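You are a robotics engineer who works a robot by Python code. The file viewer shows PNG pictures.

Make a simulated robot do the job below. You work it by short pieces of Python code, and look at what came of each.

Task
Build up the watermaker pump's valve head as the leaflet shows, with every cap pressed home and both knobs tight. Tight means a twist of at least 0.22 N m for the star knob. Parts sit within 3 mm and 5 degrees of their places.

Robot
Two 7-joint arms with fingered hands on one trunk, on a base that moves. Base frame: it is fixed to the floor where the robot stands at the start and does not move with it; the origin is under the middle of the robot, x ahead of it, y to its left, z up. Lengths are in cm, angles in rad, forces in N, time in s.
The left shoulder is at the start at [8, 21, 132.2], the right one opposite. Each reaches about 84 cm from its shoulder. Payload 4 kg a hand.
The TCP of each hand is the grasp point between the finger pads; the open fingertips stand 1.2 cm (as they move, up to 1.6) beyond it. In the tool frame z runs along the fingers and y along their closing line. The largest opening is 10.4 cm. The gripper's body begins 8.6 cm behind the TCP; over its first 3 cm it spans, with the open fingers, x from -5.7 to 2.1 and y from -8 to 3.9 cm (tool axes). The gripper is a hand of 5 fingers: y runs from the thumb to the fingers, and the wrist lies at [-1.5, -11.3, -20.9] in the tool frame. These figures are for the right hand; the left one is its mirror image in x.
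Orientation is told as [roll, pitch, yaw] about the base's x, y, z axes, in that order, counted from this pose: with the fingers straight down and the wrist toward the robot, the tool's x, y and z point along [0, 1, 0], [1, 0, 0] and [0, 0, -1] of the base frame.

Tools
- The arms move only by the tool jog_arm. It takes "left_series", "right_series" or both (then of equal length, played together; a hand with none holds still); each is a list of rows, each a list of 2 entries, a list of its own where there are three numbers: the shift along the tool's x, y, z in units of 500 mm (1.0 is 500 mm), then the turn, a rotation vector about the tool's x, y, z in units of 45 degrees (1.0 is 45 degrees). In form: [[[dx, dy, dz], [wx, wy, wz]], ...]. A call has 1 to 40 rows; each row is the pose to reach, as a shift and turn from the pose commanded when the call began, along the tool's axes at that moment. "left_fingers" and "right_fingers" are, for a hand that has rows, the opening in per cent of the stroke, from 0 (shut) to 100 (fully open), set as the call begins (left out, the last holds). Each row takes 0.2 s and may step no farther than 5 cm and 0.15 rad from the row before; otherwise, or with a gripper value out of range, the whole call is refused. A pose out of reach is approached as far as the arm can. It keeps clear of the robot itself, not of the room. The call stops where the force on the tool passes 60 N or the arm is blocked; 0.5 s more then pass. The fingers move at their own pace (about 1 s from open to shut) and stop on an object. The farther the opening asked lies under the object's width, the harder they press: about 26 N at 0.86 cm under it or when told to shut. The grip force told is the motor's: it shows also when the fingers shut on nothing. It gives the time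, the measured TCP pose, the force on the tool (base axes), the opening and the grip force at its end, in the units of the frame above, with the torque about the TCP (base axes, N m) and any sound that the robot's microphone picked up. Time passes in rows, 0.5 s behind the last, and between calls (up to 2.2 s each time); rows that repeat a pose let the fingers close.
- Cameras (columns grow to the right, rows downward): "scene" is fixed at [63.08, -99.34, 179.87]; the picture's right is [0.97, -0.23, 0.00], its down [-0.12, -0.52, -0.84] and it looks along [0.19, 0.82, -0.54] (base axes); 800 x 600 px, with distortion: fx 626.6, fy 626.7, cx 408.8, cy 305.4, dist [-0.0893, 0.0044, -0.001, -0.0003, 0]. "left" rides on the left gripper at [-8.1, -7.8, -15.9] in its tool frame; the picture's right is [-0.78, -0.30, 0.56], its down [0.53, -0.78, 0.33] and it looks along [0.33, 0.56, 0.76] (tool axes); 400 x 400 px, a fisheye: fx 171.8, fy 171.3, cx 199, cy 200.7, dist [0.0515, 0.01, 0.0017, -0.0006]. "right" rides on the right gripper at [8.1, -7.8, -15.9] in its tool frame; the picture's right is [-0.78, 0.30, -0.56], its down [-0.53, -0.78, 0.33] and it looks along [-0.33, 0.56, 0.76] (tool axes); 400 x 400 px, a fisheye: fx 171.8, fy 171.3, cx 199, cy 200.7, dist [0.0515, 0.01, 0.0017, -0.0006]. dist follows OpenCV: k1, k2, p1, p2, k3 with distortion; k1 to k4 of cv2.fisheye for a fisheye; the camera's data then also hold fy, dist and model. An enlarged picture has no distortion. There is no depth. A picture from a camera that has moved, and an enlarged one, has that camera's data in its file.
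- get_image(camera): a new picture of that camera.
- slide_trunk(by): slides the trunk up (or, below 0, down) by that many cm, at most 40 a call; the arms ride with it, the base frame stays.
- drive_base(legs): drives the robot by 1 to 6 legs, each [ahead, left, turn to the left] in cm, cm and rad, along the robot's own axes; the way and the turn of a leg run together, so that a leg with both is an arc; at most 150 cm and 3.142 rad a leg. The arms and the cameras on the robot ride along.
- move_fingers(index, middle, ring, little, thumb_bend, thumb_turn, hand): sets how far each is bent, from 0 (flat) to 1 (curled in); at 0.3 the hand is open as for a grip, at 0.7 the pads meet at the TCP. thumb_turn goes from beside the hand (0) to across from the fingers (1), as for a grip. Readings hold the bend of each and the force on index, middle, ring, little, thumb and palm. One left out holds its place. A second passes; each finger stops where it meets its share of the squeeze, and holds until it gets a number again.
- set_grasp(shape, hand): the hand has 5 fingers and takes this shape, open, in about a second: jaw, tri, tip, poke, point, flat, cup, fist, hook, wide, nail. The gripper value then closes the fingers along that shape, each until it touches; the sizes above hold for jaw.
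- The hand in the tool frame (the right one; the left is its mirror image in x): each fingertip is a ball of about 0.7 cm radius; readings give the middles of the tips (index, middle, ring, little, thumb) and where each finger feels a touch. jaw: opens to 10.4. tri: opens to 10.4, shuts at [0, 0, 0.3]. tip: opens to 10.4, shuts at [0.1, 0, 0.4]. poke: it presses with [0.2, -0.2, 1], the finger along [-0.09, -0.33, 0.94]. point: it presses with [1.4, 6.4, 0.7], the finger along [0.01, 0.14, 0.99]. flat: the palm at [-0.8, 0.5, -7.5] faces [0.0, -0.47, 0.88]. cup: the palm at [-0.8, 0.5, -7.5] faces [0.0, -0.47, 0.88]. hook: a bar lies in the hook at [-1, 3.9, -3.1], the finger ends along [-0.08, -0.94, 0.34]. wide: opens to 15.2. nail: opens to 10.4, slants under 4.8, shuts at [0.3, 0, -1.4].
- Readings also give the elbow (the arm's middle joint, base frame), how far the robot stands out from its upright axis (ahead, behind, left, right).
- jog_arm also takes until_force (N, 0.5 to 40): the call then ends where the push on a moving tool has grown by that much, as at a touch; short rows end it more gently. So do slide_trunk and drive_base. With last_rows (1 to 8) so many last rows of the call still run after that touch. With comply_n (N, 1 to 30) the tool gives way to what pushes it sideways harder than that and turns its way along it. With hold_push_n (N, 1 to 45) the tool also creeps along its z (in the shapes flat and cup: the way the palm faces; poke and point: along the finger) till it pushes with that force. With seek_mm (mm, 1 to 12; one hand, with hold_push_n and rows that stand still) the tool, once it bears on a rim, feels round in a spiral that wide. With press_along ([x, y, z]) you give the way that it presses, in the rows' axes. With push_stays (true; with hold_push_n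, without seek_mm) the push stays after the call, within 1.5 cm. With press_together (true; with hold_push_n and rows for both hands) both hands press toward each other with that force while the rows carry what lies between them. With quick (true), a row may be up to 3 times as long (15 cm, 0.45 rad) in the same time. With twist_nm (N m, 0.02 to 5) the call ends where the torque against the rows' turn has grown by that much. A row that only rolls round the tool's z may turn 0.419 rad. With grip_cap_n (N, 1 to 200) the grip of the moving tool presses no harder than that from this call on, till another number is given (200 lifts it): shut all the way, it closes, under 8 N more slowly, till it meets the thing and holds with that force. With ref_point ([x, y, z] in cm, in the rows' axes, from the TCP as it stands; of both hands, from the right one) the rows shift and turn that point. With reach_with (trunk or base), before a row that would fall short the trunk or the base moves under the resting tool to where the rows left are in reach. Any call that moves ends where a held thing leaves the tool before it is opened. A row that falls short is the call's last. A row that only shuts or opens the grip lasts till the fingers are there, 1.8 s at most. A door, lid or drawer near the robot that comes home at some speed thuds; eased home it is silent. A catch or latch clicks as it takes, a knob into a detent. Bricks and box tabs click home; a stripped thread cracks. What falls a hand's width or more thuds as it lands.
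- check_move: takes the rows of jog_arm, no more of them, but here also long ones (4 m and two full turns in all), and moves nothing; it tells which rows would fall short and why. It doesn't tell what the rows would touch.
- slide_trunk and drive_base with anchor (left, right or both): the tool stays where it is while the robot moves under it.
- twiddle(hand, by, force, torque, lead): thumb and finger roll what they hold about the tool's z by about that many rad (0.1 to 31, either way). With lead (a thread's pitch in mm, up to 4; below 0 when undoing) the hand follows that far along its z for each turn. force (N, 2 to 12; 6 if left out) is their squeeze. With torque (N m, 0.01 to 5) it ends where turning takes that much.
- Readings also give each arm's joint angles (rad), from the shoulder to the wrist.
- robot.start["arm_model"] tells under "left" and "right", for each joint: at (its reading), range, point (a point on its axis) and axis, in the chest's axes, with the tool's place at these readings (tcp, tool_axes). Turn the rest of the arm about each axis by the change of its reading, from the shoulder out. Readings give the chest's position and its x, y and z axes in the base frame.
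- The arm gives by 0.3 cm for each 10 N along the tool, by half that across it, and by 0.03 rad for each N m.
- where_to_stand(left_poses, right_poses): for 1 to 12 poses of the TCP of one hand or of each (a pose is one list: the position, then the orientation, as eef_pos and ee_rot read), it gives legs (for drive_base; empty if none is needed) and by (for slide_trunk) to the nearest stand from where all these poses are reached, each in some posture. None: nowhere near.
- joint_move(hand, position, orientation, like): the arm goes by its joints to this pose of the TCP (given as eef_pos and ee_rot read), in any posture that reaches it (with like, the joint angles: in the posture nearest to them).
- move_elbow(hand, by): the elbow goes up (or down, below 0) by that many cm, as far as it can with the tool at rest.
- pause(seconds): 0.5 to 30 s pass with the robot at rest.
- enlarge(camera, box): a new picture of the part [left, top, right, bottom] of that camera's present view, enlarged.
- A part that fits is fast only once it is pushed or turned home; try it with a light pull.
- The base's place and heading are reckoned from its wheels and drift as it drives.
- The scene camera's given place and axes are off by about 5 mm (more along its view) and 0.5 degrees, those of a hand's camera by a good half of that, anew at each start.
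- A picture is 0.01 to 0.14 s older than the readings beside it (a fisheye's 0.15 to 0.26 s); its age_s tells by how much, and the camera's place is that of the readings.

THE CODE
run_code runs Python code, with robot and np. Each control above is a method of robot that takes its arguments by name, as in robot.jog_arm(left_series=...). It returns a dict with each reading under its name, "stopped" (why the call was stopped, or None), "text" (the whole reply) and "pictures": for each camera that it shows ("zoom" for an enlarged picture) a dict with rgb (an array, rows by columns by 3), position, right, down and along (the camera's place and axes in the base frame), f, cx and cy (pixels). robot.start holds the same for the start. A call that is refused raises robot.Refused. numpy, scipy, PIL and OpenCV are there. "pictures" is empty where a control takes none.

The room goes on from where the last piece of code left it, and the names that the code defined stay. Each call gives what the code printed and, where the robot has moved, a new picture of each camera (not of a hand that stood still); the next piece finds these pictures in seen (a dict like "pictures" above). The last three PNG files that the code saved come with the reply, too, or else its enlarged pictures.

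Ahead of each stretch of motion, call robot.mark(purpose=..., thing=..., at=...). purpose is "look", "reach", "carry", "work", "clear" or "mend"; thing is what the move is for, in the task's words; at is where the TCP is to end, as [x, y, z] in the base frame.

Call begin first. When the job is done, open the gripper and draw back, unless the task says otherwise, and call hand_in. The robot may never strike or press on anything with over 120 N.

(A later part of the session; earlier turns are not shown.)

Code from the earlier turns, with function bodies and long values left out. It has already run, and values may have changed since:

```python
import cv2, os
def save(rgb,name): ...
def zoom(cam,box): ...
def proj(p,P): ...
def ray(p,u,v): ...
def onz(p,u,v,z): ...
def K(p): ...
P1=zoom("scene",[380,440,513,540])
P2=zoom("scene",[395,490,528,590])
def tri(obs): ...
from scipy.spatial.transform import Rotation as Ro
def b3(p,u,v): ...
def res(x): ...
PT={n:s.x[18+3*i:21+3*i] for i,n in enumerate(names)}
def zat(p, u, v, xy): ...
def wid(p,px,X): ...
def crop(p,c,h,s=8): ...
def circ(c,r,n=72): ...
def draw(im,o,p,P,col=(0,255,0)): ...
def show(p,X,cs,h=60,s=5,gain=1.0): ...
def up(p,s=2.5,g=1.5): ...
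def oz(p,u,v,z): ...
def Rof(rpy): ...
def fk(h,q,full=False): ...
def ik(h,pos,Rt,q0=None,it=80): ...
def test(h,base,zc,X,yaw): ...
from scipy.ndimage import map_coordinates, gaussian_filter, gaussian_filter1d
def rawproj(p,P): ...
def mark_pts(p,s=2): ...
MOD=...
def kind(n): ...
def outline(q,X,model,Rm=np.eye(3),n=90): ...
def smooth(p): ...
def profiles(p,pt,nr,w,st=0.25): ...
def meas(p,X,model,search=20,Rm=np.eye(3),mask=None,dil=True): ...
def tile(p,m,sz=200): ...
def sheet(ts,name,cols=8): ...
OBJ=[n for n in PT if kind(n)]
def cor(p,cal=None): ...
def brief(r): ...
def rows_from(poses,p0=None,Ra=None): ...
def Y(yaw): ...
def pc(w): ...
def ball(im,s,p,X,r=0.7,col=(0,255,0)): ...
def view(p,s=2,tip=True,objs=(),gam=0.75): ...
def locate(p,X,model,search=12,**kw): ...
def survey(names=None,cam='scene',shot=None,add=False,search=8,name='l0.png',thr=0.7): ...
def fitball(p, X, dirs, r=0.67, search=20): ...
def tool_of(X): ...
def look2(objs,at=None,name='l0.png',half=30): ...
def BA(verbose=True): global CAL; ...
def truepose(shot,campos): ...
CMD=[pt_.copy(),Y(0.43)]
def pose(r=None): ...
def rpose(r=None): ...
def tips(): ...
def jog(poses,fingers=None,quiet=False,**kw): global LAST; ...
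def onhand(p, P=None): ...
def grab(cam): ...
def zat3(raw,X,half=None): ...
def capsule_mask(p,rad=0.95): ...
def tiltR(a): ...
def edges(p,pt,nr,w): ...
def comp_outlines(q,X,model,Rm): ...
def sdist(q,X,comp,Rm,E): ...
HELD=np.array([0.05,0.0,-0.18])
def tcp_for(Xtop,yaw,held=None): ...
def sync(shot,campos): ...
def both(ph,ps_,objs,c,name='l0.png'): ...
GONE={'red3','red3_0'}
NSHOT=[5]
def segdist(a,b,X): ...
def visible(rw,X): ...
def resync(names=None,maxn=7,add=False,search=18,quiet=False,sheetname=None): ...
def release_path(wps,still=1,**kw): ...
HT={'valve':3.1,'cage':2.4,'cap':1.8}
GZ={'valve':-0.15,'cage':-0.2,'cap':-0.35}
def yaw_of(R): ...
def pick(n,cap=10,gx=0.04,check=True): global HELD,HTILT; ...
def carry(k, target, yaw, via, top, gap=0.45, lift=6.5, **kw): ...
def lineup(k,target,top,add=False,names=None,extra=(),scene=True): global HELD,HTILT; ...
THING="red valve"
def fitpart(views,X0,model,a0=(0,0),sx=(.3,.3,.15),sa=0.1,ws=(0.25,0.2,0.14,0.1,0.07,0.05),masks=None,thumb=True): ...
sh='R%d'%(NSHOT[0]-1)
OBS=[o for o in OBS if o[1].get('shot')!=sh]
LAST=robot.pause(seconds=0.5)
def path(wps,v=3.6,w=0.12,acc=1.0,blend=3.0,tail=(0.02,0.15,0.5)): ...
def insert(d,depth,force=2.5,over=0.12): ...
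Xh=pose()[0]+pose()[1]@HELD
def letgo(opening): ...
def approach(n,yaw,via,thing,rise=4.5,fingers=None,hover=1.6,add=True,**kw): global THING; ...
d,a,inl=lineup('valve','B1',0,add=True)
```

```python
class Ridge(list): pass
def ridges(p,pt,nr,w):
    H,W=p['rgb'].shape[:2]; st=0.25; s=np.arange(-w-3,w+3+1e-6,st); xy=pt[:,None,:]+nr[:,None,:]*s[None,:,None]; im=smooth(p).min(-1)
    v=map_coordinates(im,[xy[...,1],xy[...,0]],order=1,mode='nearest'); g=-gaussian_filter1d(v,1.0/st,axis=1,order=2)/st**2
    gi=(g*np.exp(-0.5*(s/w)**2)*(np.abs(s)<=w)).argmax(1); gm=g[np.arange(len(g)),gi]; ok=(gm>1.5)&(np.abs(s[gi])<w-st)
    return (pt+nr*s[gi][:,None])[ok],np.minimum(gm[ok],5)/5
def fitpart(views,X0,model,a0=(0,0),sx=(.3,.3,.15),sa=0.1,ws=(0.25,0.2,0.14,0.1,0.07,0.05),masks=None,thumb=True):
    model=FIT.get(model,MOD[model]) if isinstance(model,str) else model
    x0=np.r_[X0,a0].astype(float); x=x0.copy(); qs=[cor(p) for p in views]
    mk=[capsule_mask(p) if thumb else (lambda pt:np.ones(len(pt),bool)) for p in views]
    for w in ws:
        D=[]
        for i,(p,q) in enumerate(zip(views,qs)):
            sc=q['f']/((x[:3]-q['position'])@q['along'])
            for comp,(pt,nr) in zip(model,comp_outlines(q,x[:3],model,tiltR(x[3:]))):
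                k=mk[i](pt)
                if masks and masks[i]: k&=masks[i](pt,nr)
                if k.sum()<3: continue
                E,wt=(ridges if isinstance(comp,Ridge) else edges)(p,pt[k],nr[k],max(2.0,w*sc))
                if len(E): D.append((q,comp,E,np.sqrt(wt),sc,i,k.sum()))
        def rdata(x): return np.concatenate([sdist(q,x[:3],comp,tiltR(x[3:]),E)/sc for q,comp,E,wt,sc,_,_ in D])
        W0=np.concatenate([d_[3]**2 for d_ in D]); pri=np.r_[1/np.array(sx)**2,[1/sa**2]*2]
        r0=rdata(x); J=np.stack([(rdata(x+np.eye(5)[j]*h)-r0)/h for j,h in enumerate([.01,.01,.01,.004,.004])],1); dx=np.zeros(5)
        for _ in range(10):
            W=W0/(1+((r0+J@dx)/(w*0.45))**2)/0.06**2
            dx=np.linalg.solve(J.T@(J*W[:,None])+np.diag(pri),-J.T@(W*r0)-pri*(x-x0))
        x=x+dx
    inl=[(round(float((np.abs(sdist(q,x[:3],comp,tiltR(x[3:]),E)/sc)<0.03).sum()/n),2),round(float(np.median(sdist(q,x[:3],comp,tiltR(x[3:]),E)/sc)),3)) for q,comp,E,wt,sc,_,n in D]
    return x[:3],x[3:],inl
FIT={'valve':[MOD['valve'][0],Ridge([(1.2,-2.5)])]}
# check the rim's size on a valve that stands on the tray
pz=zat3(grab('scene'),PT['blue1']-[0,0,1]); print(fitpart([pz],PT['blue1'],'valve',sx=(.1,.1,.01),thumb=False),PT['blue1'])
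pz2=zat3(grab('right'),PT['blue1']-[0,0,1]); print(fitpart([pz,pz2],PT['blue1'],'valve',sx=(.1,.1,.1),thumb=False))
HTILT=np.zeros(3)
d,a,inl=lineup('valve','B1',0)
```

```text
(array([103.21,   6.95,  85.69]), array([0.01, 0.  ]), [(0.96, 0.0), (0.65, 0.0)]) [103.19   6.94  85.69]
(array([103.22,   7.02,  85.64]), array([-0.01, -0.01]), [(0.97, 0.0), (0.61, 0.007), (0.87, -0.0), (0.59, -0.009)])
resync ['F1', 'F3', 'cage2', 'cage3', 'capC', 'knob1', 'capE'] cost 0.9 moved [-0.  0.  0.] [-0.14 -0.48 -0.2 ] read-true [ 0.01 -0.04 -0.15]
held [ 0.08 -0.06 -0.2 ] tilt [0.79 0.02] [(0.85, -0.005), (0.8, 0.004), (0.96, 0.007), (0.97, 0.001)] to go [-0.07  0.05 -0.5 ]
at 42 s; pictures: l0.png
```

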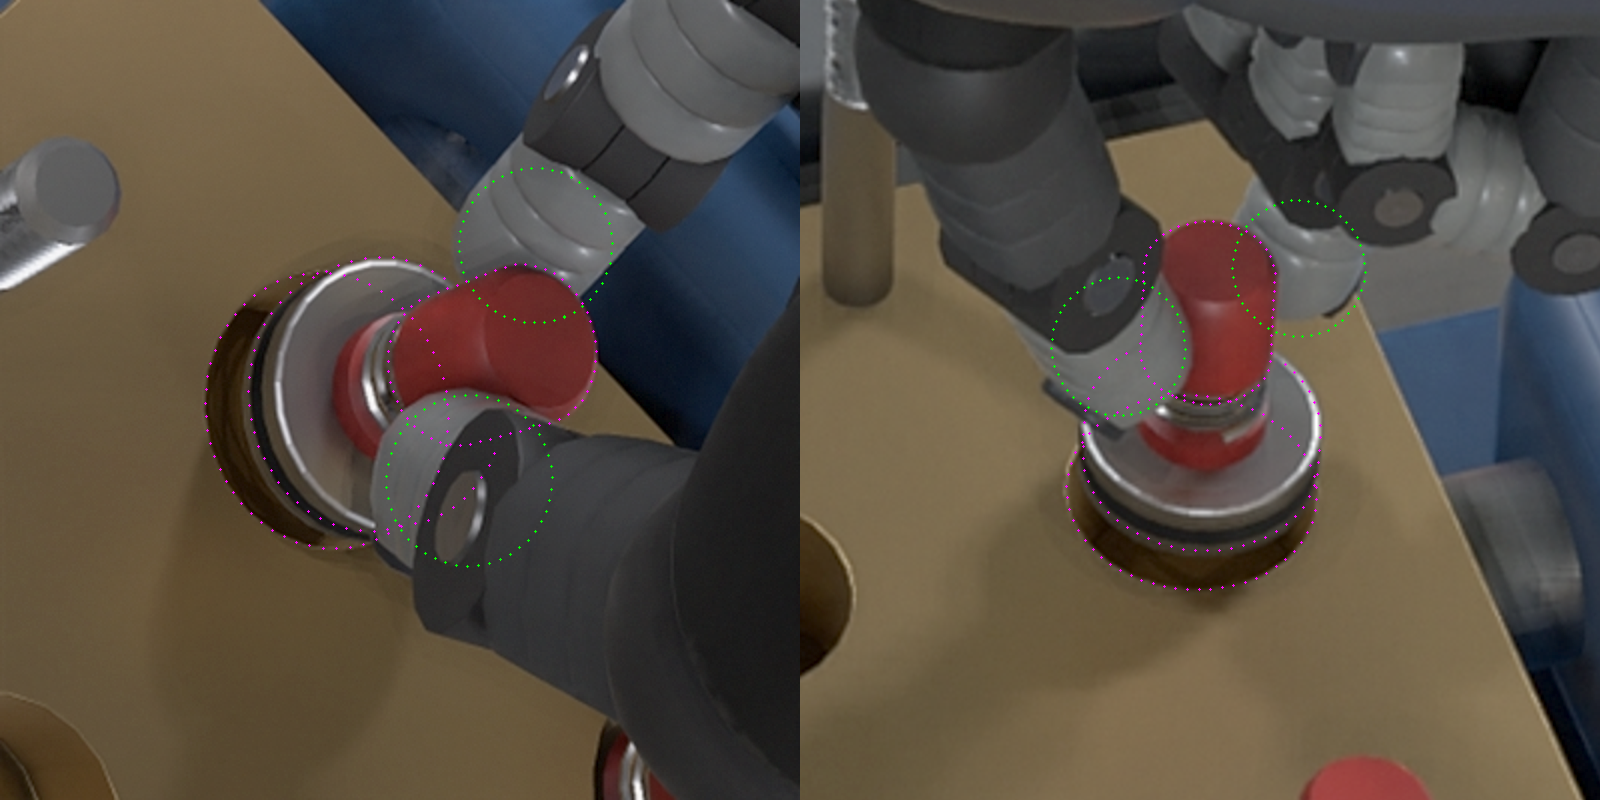

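```python
went=insert(d,1.65)
assert went>1.4
resync(quiet=True)
c=pose()[0]+pose()[1]@[-2,1,-3]
ps_=zat3(grab('scene'),c); ph=zat3(grab('right'),c,45)
def grid(p,s,xs,col=(255,255,0)):
    im=view(p,s); p0,R=pose(); q=cor(p)
    for y in range(-2,6):
        for z in range(-8,1):
            u,v=(proj(q,p0+R@[xs,y,z])+.5)*s-.5
            cv2.circle(im,(int(u),int(v)),2,col,-1)
            if y in(-2,5) or z in(0,-8): cv2.putText(im,f"{y},{z}",(int(u)+3,int(v)),0,0.4,col,1)
    return im
save(grid(ps_,2,-4.8),'l0.png'); save(grid(ph,3,-0.5),'l1.png'); print(LAST['right_fingertips'])
```

```text
t 44.4 pos [ 86.94 -21.84  89.39] rot [0.004, 0.001, 0.344] F [0.8, 0.0, 0.1] T [-0.01, 0.0, 0.0] w 0.69 g 7.7 ff [8.1, 0.0, 0.1, 0.1, 7.9, 0.0] stopped: stopped in row 8 (right hand): the force on the tool changed by as much as was asked; the commanded pose now lies on the row's line, as far along as the tool got
  > right joints allow a turn about the tool's z of: [4.538, -0.873]
  > stopped in row 8 (right hand): the force on the tool changed by as much as was asked; the commanded pose now lies on the row's line, as far along as the tool got
went in 1.78 of 1.65
[[0.05, 1.1, 0.55], [-0.83, -0.15, -5.94], [-2.58, -0.39, -6.5], [-3.74, -0.64, -7.01], [0.14, -1.22, 0.32]]
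at 44 s; pictures: scene, right, l0.png, l1.png
```

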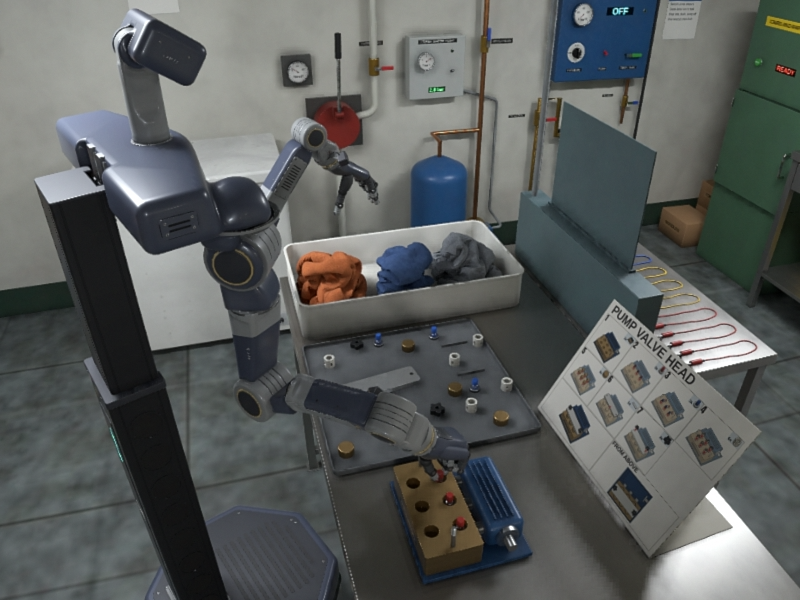

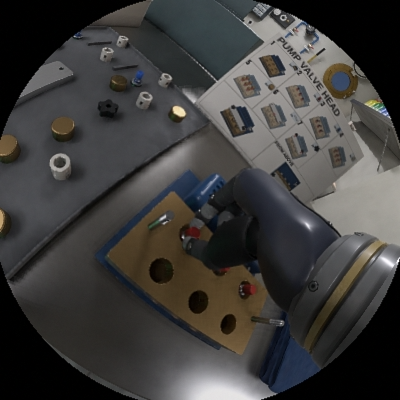

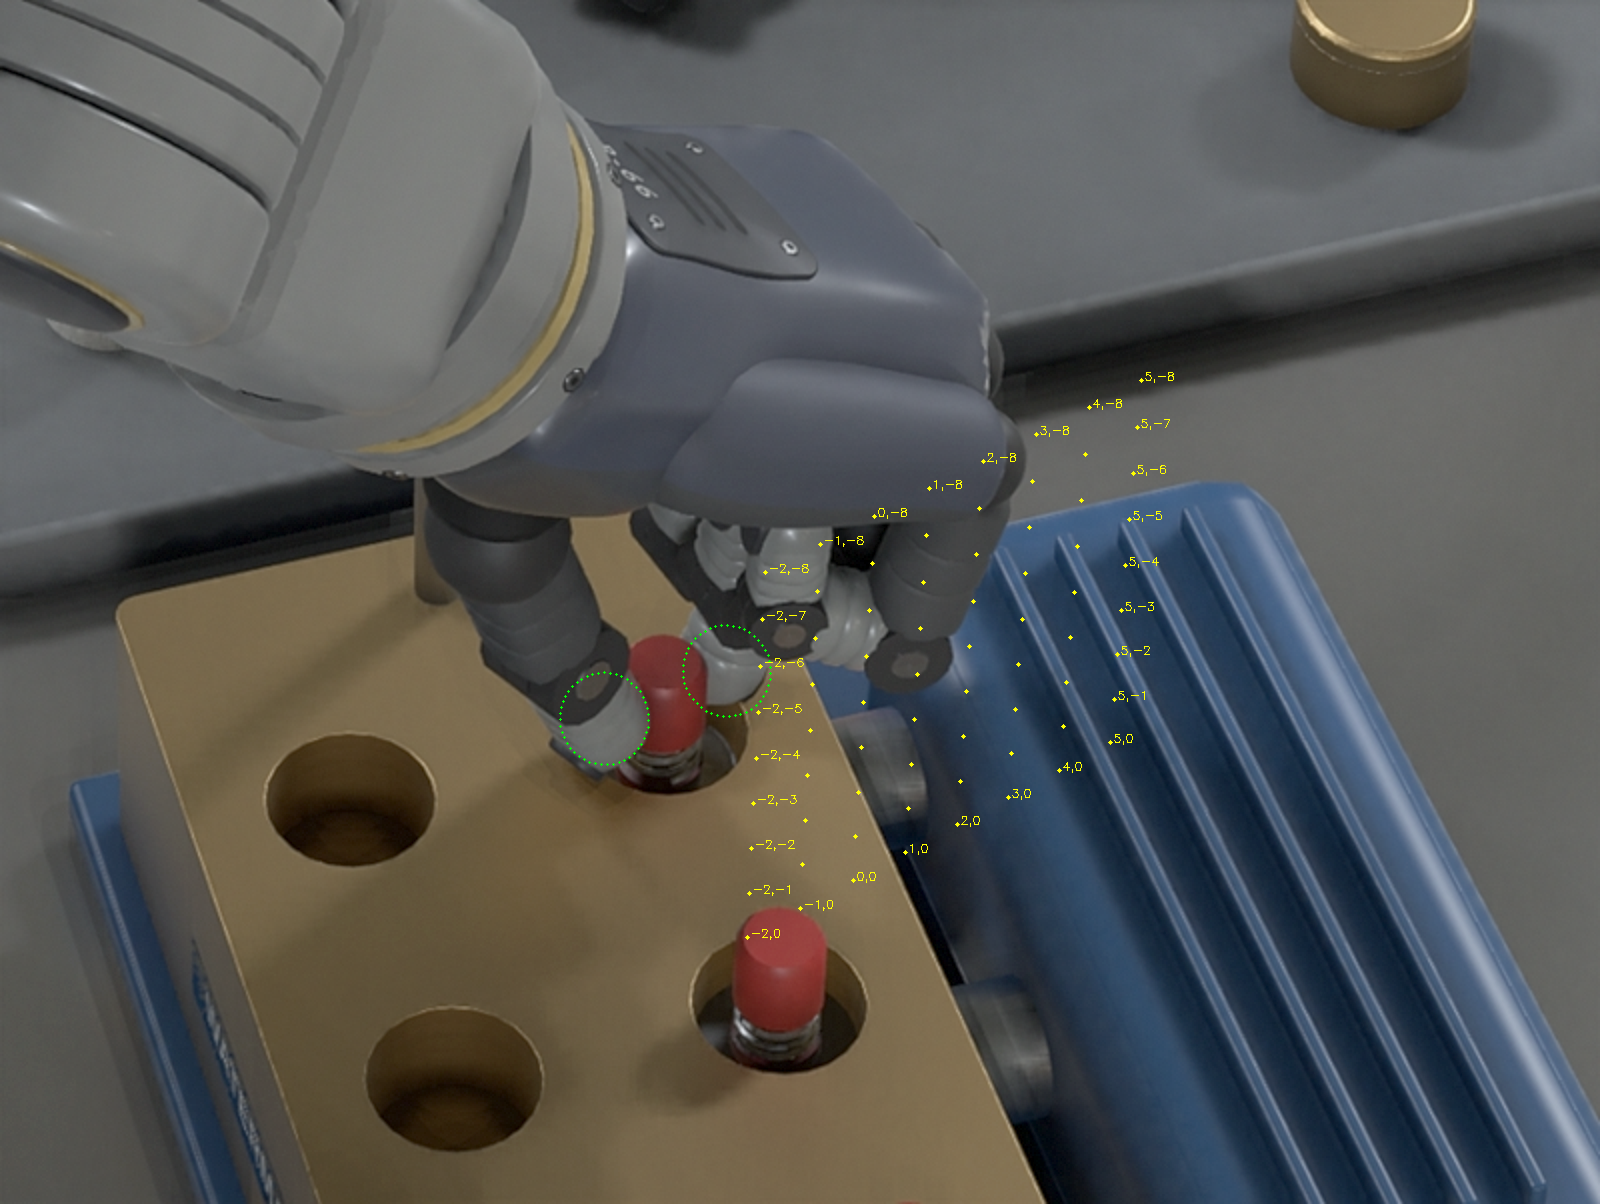

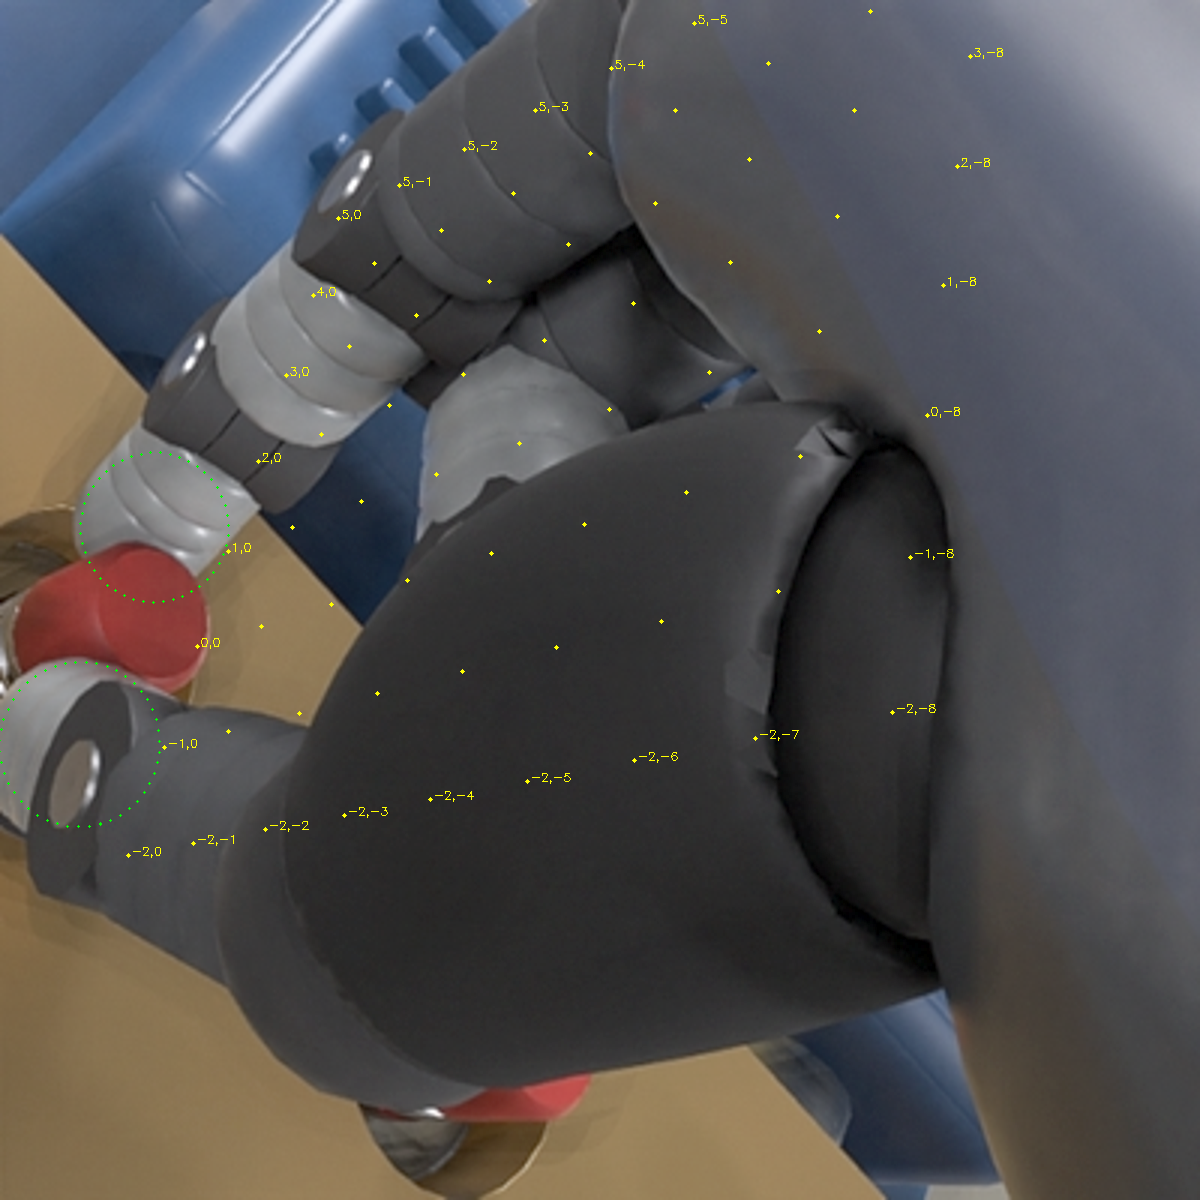

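```python
BA(['F1','F2','F3','B1','B2','B3','blue1','blue2','blue3'])
resync()
MOD['stud']=[[(0.29,0),(0.395,-0.11),(0.395,-4.6)]]
cen=np.mean([PT[n] for n in ['F1','F2','F3','B1','B2','B3']],0); ax=(PT['F1']+PT['B1']-PT['F3']-PT['B3'])/2; print('pitch',np.linalg.norm(ax)/2); ax/=np.linalg.norm(ax); print(cen,ax,np.linalg.norm(PT['B2']-PT['F2']))
rw=grab('right'); ims=[]
for nm,sg,pv in (('S1',1,P1),('S2',-1,P2)):
    X0=cen+sg*9.44*ax+[0,0,4.8]; ph=zat3(rw,X0-[0,0,2],30)
    X,a,inl=fitpart([ph,pv],X0,'stud',sa=0.002,sx=(.2,.2,.2),thumb=False); PT[nm]=X; print(nm,X,X-X0,inl)
    ims.append(view(ph,1.5,tip=False,objs=[(X,'stud')])); u,v=proj(cor(pv),X-[0,0,2.4]).astype(int); ims.append(view(pv,3,tip=False,objs=[(X,'stud')])[max(0,v*3-300):max(0,v*3-300)+600,u*3-150:u*3+150])
save(np.hstack(ims),'l0.png'); print(np.linalg.norm(PT['S1']-PT['S2']),np.linalg.norm(PT['hole1']-PT['hole2']))
def spheres(h):
    ch=[[(0,h,0.4,.75),(0.2,h+1.3,-0.8,.85),(0.5,h*0.6+3.6,-2.3,.95),(1,3.2,-6.3,1.2)],
        [(0,-h,0.3,.85),(0,-h-0.9,-1.0,.95),(0,-h*0.5-2.8,-4,1.2),(0,-3.5,-7,1.7)],
        [(-1,-0.2,-3.3,.85),(-1.1,2.2,-2.2,.9),(-1.1,3,-6.5,1)],[(-2.7,-0.7,-4.2,.85),(-2.8,1.7,-2.8,.9),(-2.9,2.7,-7,1)],[(-3.9,-1.3,-5.8,.75),(-4.4,0.8,-4.4,.8),(-4.6,2,-8,1)]]
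    S=[]
    for c in ch:
        c=np.array(c,float)
        for i in range(len(c)-1): S+=[c[i]+(c[i+1]-c[i])*t for t in np.linspace(0,1,5)]
    return np.array(S)
STATE={n:0 for n in ['F1','F2','F3','B1','B2','B3']}; STATE.update(B1=1,B2=1,B3=1)
def obstacles(skip=()):
    O=[(n,PT[n],0.4) for n in ('S1','S2')]
    for n,s in STATE.items():
        if s and n not in skip: O.append((n,PT[n]+[0,0,[0,1.5,1.5,1.95][s]],[0,.7,1.28,1.7][s]))
    for n in OBJ:
        if n not in GONE and n not in skip and kind(n) not in('bore','hole'): O.append((n,PT[n],{'valve':0.75,'cage':1.28,'cap':1.7,'knob':1.7}[kind(n)]))
    return O
def clearance(poses,h,held=None,skip=()):
    S=spheres(h)
    if held is not None:
        rr={'valve':1.27,'cage':1.28,'cap':1.7,'knob':1.7}[held]; S=np.vstack([S]+[[HELD[0]+(rr-.1)*np.cos(a),HELD[1]+(rr-.1)*np.sin(a),HELD[2]+HT[held]-.1,.1] for a in np.linspace(0,6.28,12)])
    best={}; prev=poses[0]
    for p,R in poses:
        for t in (0.25,0.5,0.75,1):
            C=S[:,:3]@R.T+prev[0]+(p-prev[0])*t
            for n,X,r in obstacles(skip):
                dr=np.linalg.norm(C[:,:2]-X[:2],axis=1)-r; dz=C[:,2]-X[2]
                dd=(np.where((dr<0)&(dz<0),np.maximum(dr,dz),np.hypot(np.maximum(dr,0),np.maximum(dz,0)))-S[:,3]).min()
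                best[n]=min(best.get(n,9),dd)
        prev=(p,R)
    return sorted([(round(float(v),2),k) for k,v in best.items()])[:3]
for t,yaws in (('F3',(0.6,0.8,0.9,1.0)),('F1',(0.2,0.35,0.5)),('F2',(0.2,0.4,0.6)),('B3',(0.35,0.6))):
    print(t,[(y,clearance([(PT[t]+[0,0,1.2],Y(y))],2.2,skip=(t,))[0]) for y in yaws])
print(clearance([(PT['blue1']-[0,0,.2],Y(0.6))],2.2,skip=('blue1',)))
```

```text
cost 52.5 435 171
[[-0.47  0.    1.14 -0.62 -0.14 -0.09]
 [-0.05  0.19  0.27 -0.    0.28 -0.24]
 [ 0.1  -0.07  0.64 -0.1   0.02  0.03]] [ 0.23 -0.23 -0.01]
sd right [0.04 0.04 0.06 0.07 0.06 0.09]
B1 [ 86.75 -21.79  88.3 ] [0.06 0.06 0.06]
B2 [ 87.03 -27.38  88.3 ] [0.06 0.06 0.06]
B3 [ 87.32 -32.96  88.3 ] [0.07 0.07 0.06]
F1 [ 81.56 -22.06  88.3 ] [0.06 0.06 0.06]
F2 [ 81.85 -27.65  88.3 ] [0.06 0.06 0.06]
F3 [ 82.13 -33.24  88.31] [0.07 0.07 0.06]
blue1 [103.2    6.93  85.72] [0.07 0.07 0.07]
blue2 [84.58 29.38 85.72] [0.08 0.09 0.07]
blue3 [99.24 29.18 85.72] [0.09 0.09 0.07]
R2 [ 0.01  0.06 -0.06  1.24 -0.75 -0.58]
R3 [ 0.04  0.01  0.19 -1.11 -1.21 -0.09]
R4 [-0.01 -0.06 -0.11  0.1   1.25 -1.83]
R5 [-0.03  0.03 -0.    0.05  0.43  5.05]
R8 [ 0.01 -0.05 -0.28  0.28  0.14  0.95]
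R9 [-0.04  0.07 -0.    0.53  0.62 -0.23]
resync ['F1', 'F2', 'F3', 'cage2', 'cage3', 'capC', 'knob1'] cost 0.3 moved [-0.    0.01  0.02] [-0.23  0.12 -0.3 ] read-true [ 0.08  0.   -0.11]
pitch 5.597139401422587
[ 84.44 -27.51  88.3 ] [-0.05  1.   -0.  ] 5.194756074549833
S1 [ 83.97 -18.13  92.94] [ 0.01 -0.05 -0.16] [(0.84, -0.004), (0.91, 0.001)]
S2 [ 84.93 -36.89  93.16] [0.   0.05 0.05] [(0.99, -0.0), (0.97, -0.0)]
18.789715546094506 18.796976969008917
F3 [(0.6, (-0.03, 'S2')), (0.8, (0.46, 'S2')), (0.9, (0.67, 'S2')), (1.0, (0.69, 'S2'))]
F1 [(0.2, (0.42, 'B1')), (0.35, (0.79, 'B1')), (0.5, (0.32, 'S1'))]
F2 [(0.2, (0.42, 'B2')), (0.4, (0.93, 'B2')), (0.6, (1.55, 'B2'))]
B3 [(0.35, (1.31, 'S2')), (0.6, (0.35, 'S2'))]
[(0.91, 'capD'), (2.65, 'cage3'), (3.77, 'cage4')]
at 44 s; pictures: l0.png
```

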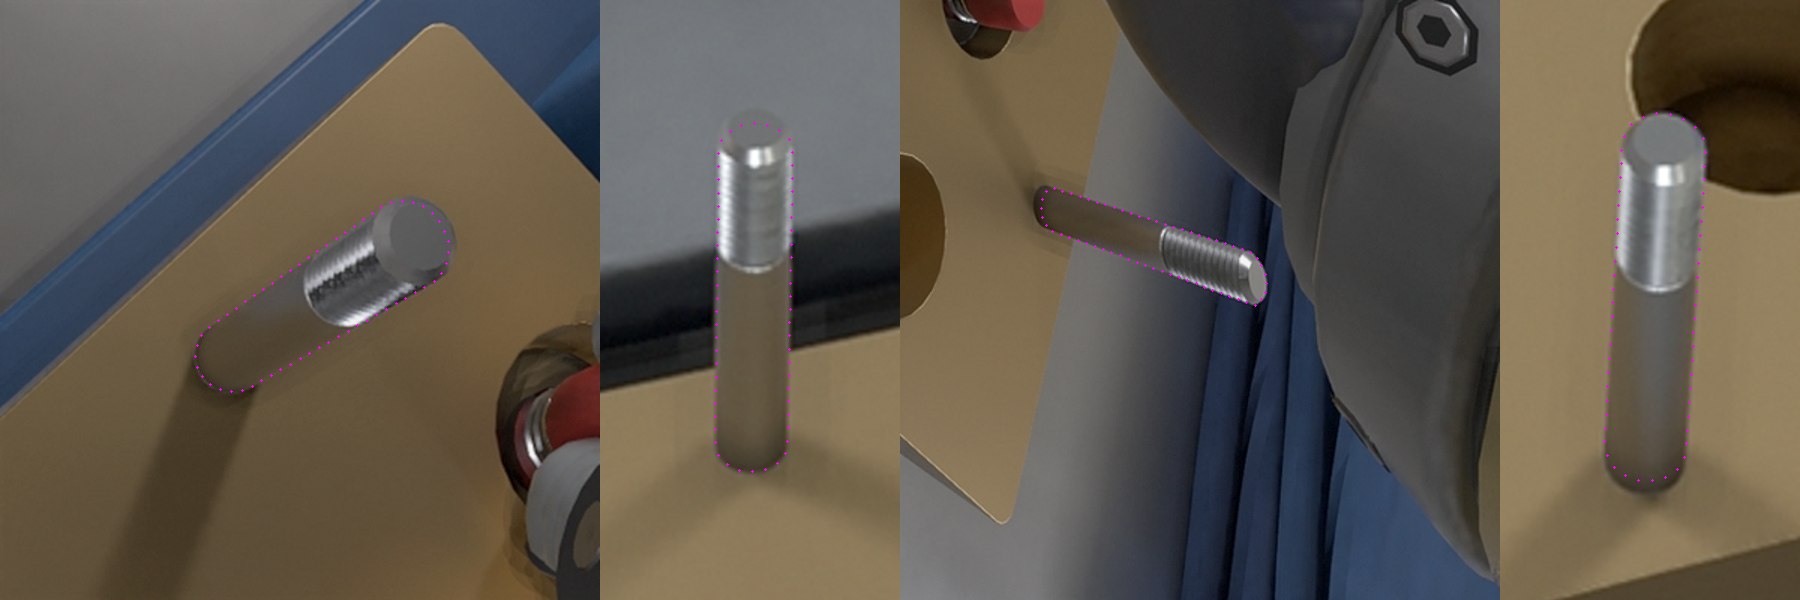

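```python
PT['S1']=cen+9.4*ax+[0,0,4.84]; PT['S2']=cen-9.4*ax+[0,0,4.84]
def half(): 
    T=np.array(LAST['right_fingertips']); return (T[0,1]-T[4,1])/2
def approach(n,yaw,via,thing,rise=4.5,fingers=None,hover=1.6,add=True,skip=(),**kw):
    global THING
    THING=thing; G=PT[n]+[0,0,GZ.get(kind(n),-0.3)]
    p0,R=pose()
    pp=path([(p0+[0,0,rise],R)]+via+[(G+[0,0,hover+3.5],Y(yaw)),(G+[0,0,hover],Y(yaw))],blend=3.5,**kw)
    h=half() if fingers is None else fingers*0.104/2+0.75
    cl=clearance(pp,h,skip=(n,)+tuple(skip)); print('clearance',cl,len(pp)); assert cl[0][0]>0.25
    ck=robot.check_move(right_series=rows_from(pp)); 
    if 'short' in ck['text'] and 'no row' not in ck['text'].lower(): print(ck['text'])
    robot.mark(purpose="reach",thing=THING,at=[float(v) for v in G])
    r=jog(pp,fingers=fingers); print('joints',r['right_joint angles'],'elbow',r['right_elbow'],'chest',r['chest position'])
    assert not r['stopped']
    GONE.add(n); resync(add=add); GONE.discard(n)
def plan_carry(k,target,yaw,via,top,gap=0.45,lift=6.5,drop=3.0,**kw):
    R=Y(yaw); a=R@HTILT; Xtop=PT[target]+[0,0,top+gap]-tiltR(a)@[0,0,-HT[k]]
    H=Xtop-R@HELD; p0,Ra=pose()
    pp=path([(p0+[0,0,lift],Ra)]+via+[(H+[0,0,drop],R),(H,R)],blend=4,**kw)
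    cl=clearance(pp,half(),held=k,skip=(target,)); print('clearance',cl,len(pp))
    ck=robot.check_move(right_series=rows_from(pp)); print(ck['text'])
    return pp,cl,ck
letgo(3.0)
approach('blue1',0.6,[([91,-13,94.5],Y(0.42))],"blue valve",skip=('B1',))
pick('blue1',cap=8)
pp,cl,ck=plan_carry('valve','F3',0.9,[([88.5,-20,95.5],Y(0.8))],0,drop=3.3)
print({k:v for k,v in ck.items() if k not in('text','pictures')})
```

```text
opened 3.34 [0.7, 0.0, 0.1, 0.0, 0.0, 0.0] [-0.6, 0.2, 1.2]
clearance [(1.46, 'S1'), (2.02, 'capD'), (3.35, 'cage3')] 17
t 49.4 pos [103.04   6.78  87.09] rot [0.003, 0.004, 0.604] F [0.3, -0.3, -2.2] T [-0.01, -0.01, -0.02] w 2.97 g 0.0 ff [0.1, 0.1, 0.1, 0.0, 0.0, 0.0] stopped: None
  > right joints allow a turn about the tool's z of: [2.443, -1.571]
   read-cmd [-0.16 -0.15 -0.01]
joints [0.223, 0.349, 0.059, 1.321, 0.283, -1.096, -0.511] elbow [65.08, -5.43, 103.37] chest [41.21, 8.79, 132.15]
resync ['capD', 'cage5', 'knob1', 'cage6', 'hole2', 'blue3'] cost 4.3 moved [-0.17  0.04  0.22] [-1.04  1.63  3.95] read-true [ 0.02 -0.19 -0.23]
blue1 seen off [-0.01 -0.02  0.  ] 0.91
t 52.4 pos [103.21   6.83  85.29] rot [0.001, 0.0, 0.601] F [0.6, -0.5, 0.6] T [-0.05, -0.03, 0.01] w 1.09 g 8.0 ff [7.0, 0.0, 0.1, 0.1, 6.9, 0.1] stopped: None
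  > right joints allow a turn about the tool's z of: [2.443, -1.571]
   read-cmd [ 0.   -0.05 -0.21]
tips [0.11, 1.37, 0.38] [0.16, -1.1, 0.26]
held at [ 0.05  0.11 -0.27] tilt [0.62 0.07] [(0.56, 0.014), (0.82, -0.006), (0.81, -0.012), (0.7, 0.003)]
clearance [(1.77, 'capD'), (1.79, 'S2'), (2.54, 'B2')] 21
every row is in reach
right fingertips at the last pose, as now bent (base frame): [[82.9, -32.3, 90.8], [82.7, -34.1, 96.5], [83.7, -35.4, 97.3], [84.5, -36.2, 97.9], [81.4, -34.1, 90.9]]
{'stopped': None, 'every row is in reach': '', 'right fingertips at the last pose, as now bent (base frame)': [[82.9, -32.3, 90.8], [82.7, -34.1, 96.5], [83.7, -35.4, 97.3], [84.5, -36.2, 97.9], [81.4, -34.1, 90.9]]}
at 52 s; pictures: scene, right, l1.png
```

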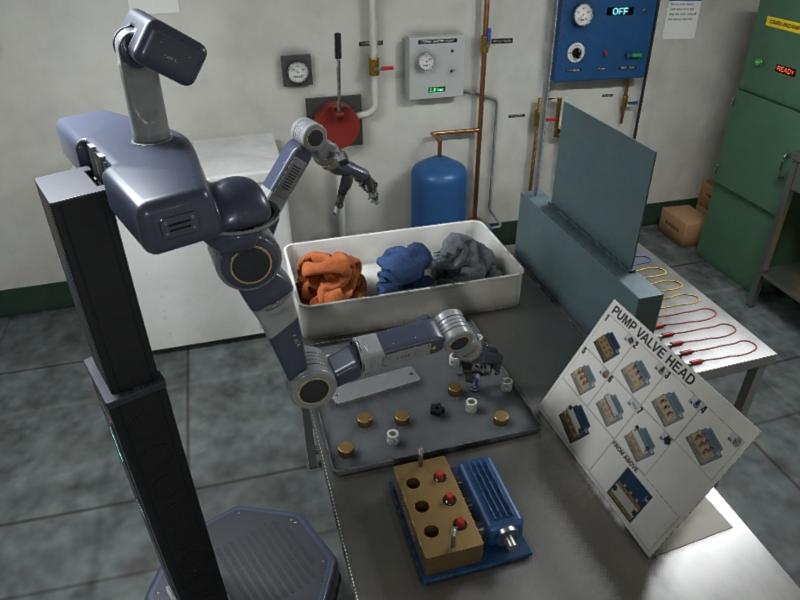

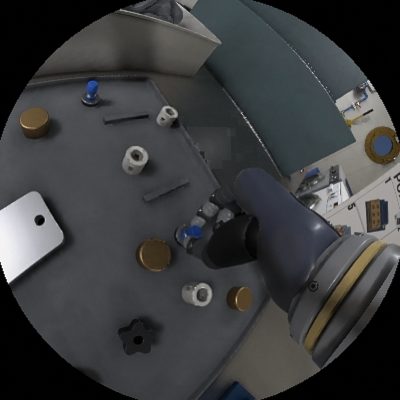

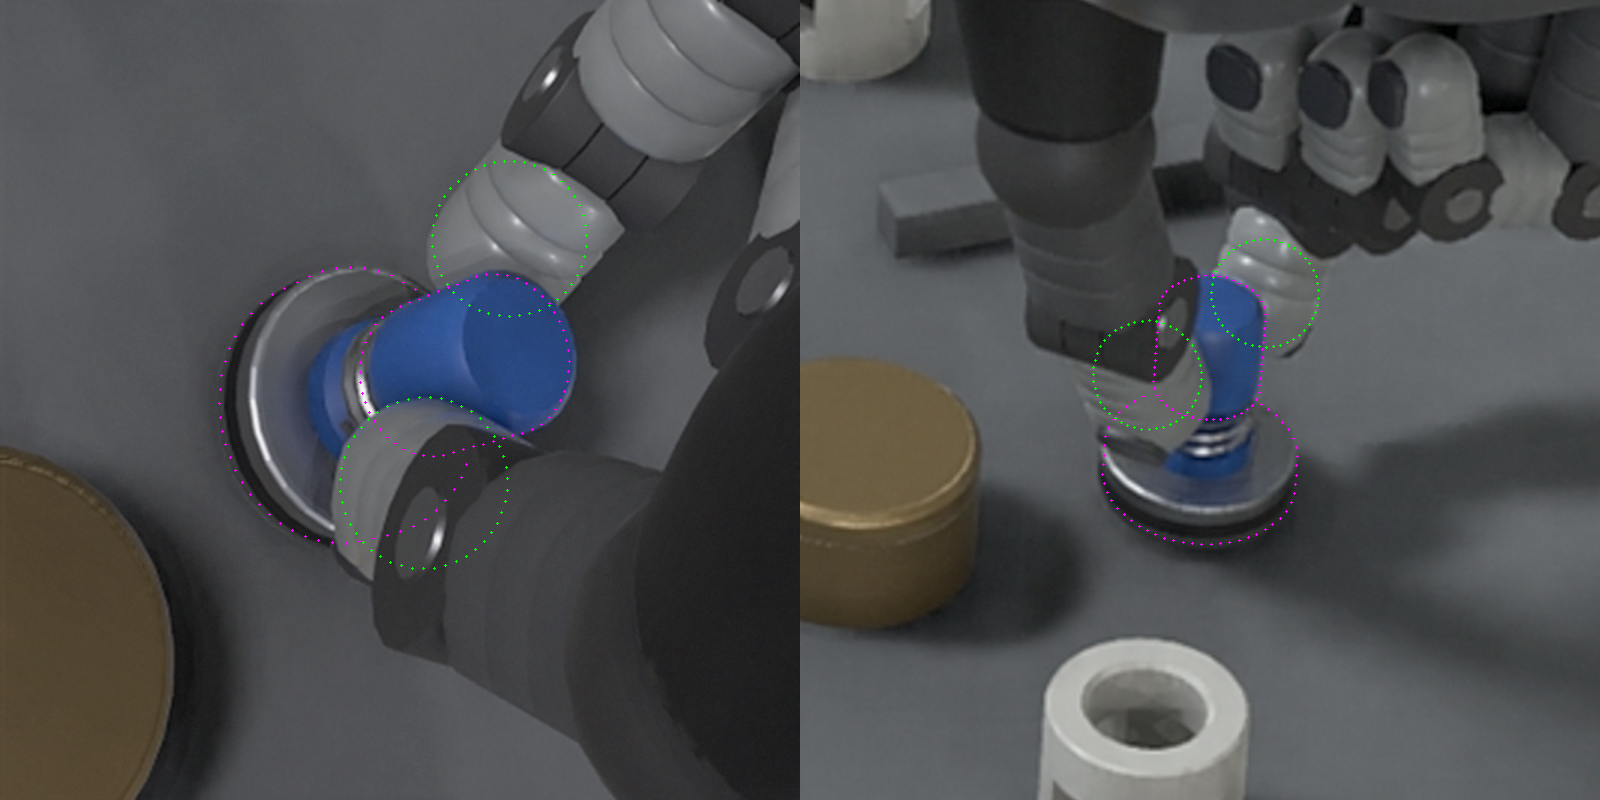

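```python
path.__defaults__=(3.6,0.12,1.0,3.0,(0.005,0.04,0.17,0.5))
def refit_held(k,X,name='l1.png',scene=True):
    global HELD,HTILT
    resync()
    ph,ps_=look2([],at=X-[0,0,HT[k]/2],name=None)
    Xf,a,inl=fitpart([ph,ps_] if scene else [ph],X,k,sx=(.3,.3,.03),sa=0.03); HELD=tool_of(Xf); HTILT=pose()[1].T@np.r_[a,0]
    print('held at',HELD,'tilt',a*57.3,inl); both(ph,ps_,[(Xf,k,tiltR(a))],X-[0,0,HT[k]/2],name)
def pick(n,cap=8,gx=0.06,check=True,scene=True,tol=0.25):
    k=kind(n); p0,R=pose(); R=Y(yaw_of(R))
    if check:
        c=PT[n]-[0,0,1]; ph=zat3(grab('right'),c,30); cm=capsule_mask(ph); X,m=locate(ph,PT[n],k,search=20,mask=lambda pt,nr:cm(pt))
        print(n,'seen off',X-PT[n],round(m['inl'],2))
        if not(m['inl']>0.55 and np.linalg.norm(X-PT[n])<tol):
            save(view(ph,objs=[(PT[n],k)]),'l1.png'); raise AssertionError('part not where expected')
    else: X=PT[n]
    G=X-R@[gx,0,GZ[k]]
    jog(path([(G,R)],v=1.0,acc=0.7,tail=(0.25,)),quiet=True)
    r=jog([pose()],fingers=0,grip_cap_n=cap); print('tips',r['right_fingertips'][0],r['right_fingertips'][4])
    GONE.add(n); refit_held(k,X,scene=scene)
def carry(k,target,yaw,via,top,**kw):
    pp,cl,ck=plan_carry(k,target,yaw,via,top,**kw)
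    assert cl[0][0]>0.3 and 'every row is in reach' in ck['text']
    robot.mark(purpose="carry",thing=THING,at=[float(v) for v in pp[-1][0]-[0,0,2.0]])
    r=jog(pp); print('joints',r['right_joint angles'],'elbow',r['right_elbow'],'chest',r['chest position']); assert not r['stopped']
_pc=plan_carry
def plan_carry(k,target,yaw,via,top,gap=0.45,lift=6.5,drop=3.0,**kw):
    R=Y(yaw); a=R@HTILT; Xtop=PT[target]+[0,0,top+gap]-tiltR(a)@[0,0,-HT[k]]
    H=Xtop-R@HELD; p0,Ra=pose()
    pp=path([(p0+[0,0,lift],Ra)]+via+[(H+[0,0,drop],R),(H,R)],blend=4,**kw)
    cl=clearance(pp,half(),held=k,skip=(target,)); print('clearance',cl,len(pp))
    ck=robot.check_move(right_series=rows_from(pp)); print(ck['text'].split('right fingertips')[0].strip())
    return pp,cl,ck
refit_held('valve',PT['blue1'])
carry('valve','F3',0.9,[([88.5,-20,95.5],Y(0.8))],0,drop=3.3)
d,a,inl=lineup('valve','F3',0,add=True,scene=False)
```

```text
resync ['capD', 'cage5', 'knob1', 'cage6', 'hole2', 'blue3'] cost 2.9 moved [ 0.05 -0.02 -0.2 ] [-1.33 -0.65 -0.63] read-true [-0.04 -0.03 -0.01]
held at [ 0.09  0.07 -0.47] tilt [0.54 0.81] [(1.0, 0.001), (0.94, 0.005), (0.93, -0.001), (0.8, -0.002)]
clearance [(1.65, 'S2'), (1.7, 'capD'), (2.62, 'B2')] 22
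every row is in reach
t 57.9 pos [ 82.19 -33.27  91.25] rot [0.006, 0.002, 0.899] F [-0.1, -0.5, -0.2] T [0.02, 0.01, -0.03] w 1.09 g 7.9 ff [6.7, 0.0, 0.0, 0.0, 6.8, 0.0] stopped: None
  > right joints allow a turn about the tool's z of: [3.316, -1.92]
   read-cmd [-0.03  0.09 -0.14]
joints [1.571, 0.473, -0.089, 1.293, 0.688, -1.955, -1.759] elbow [61.58, -17.78, 104.73] chest [41.22, 8.59, 132.13]
resync ['F2', 'F1', 'cage2', 'capA', 'cage3', 'capC', 'capB'] cost 1.8 moved [ 0.05  0.01 -0.09] [ 0.62  1.69 -1.31] read-true [-0.07  0.09 -0.05]
held [ 0.07  0.07 -0.47] tilt [0.53 0.81] [(0.95, -0.001), (0.97, 0.005)] to go [-0.07 -0.   -0.37]
at 58 s; pictures: scene, right, l1.png, l0.png
```

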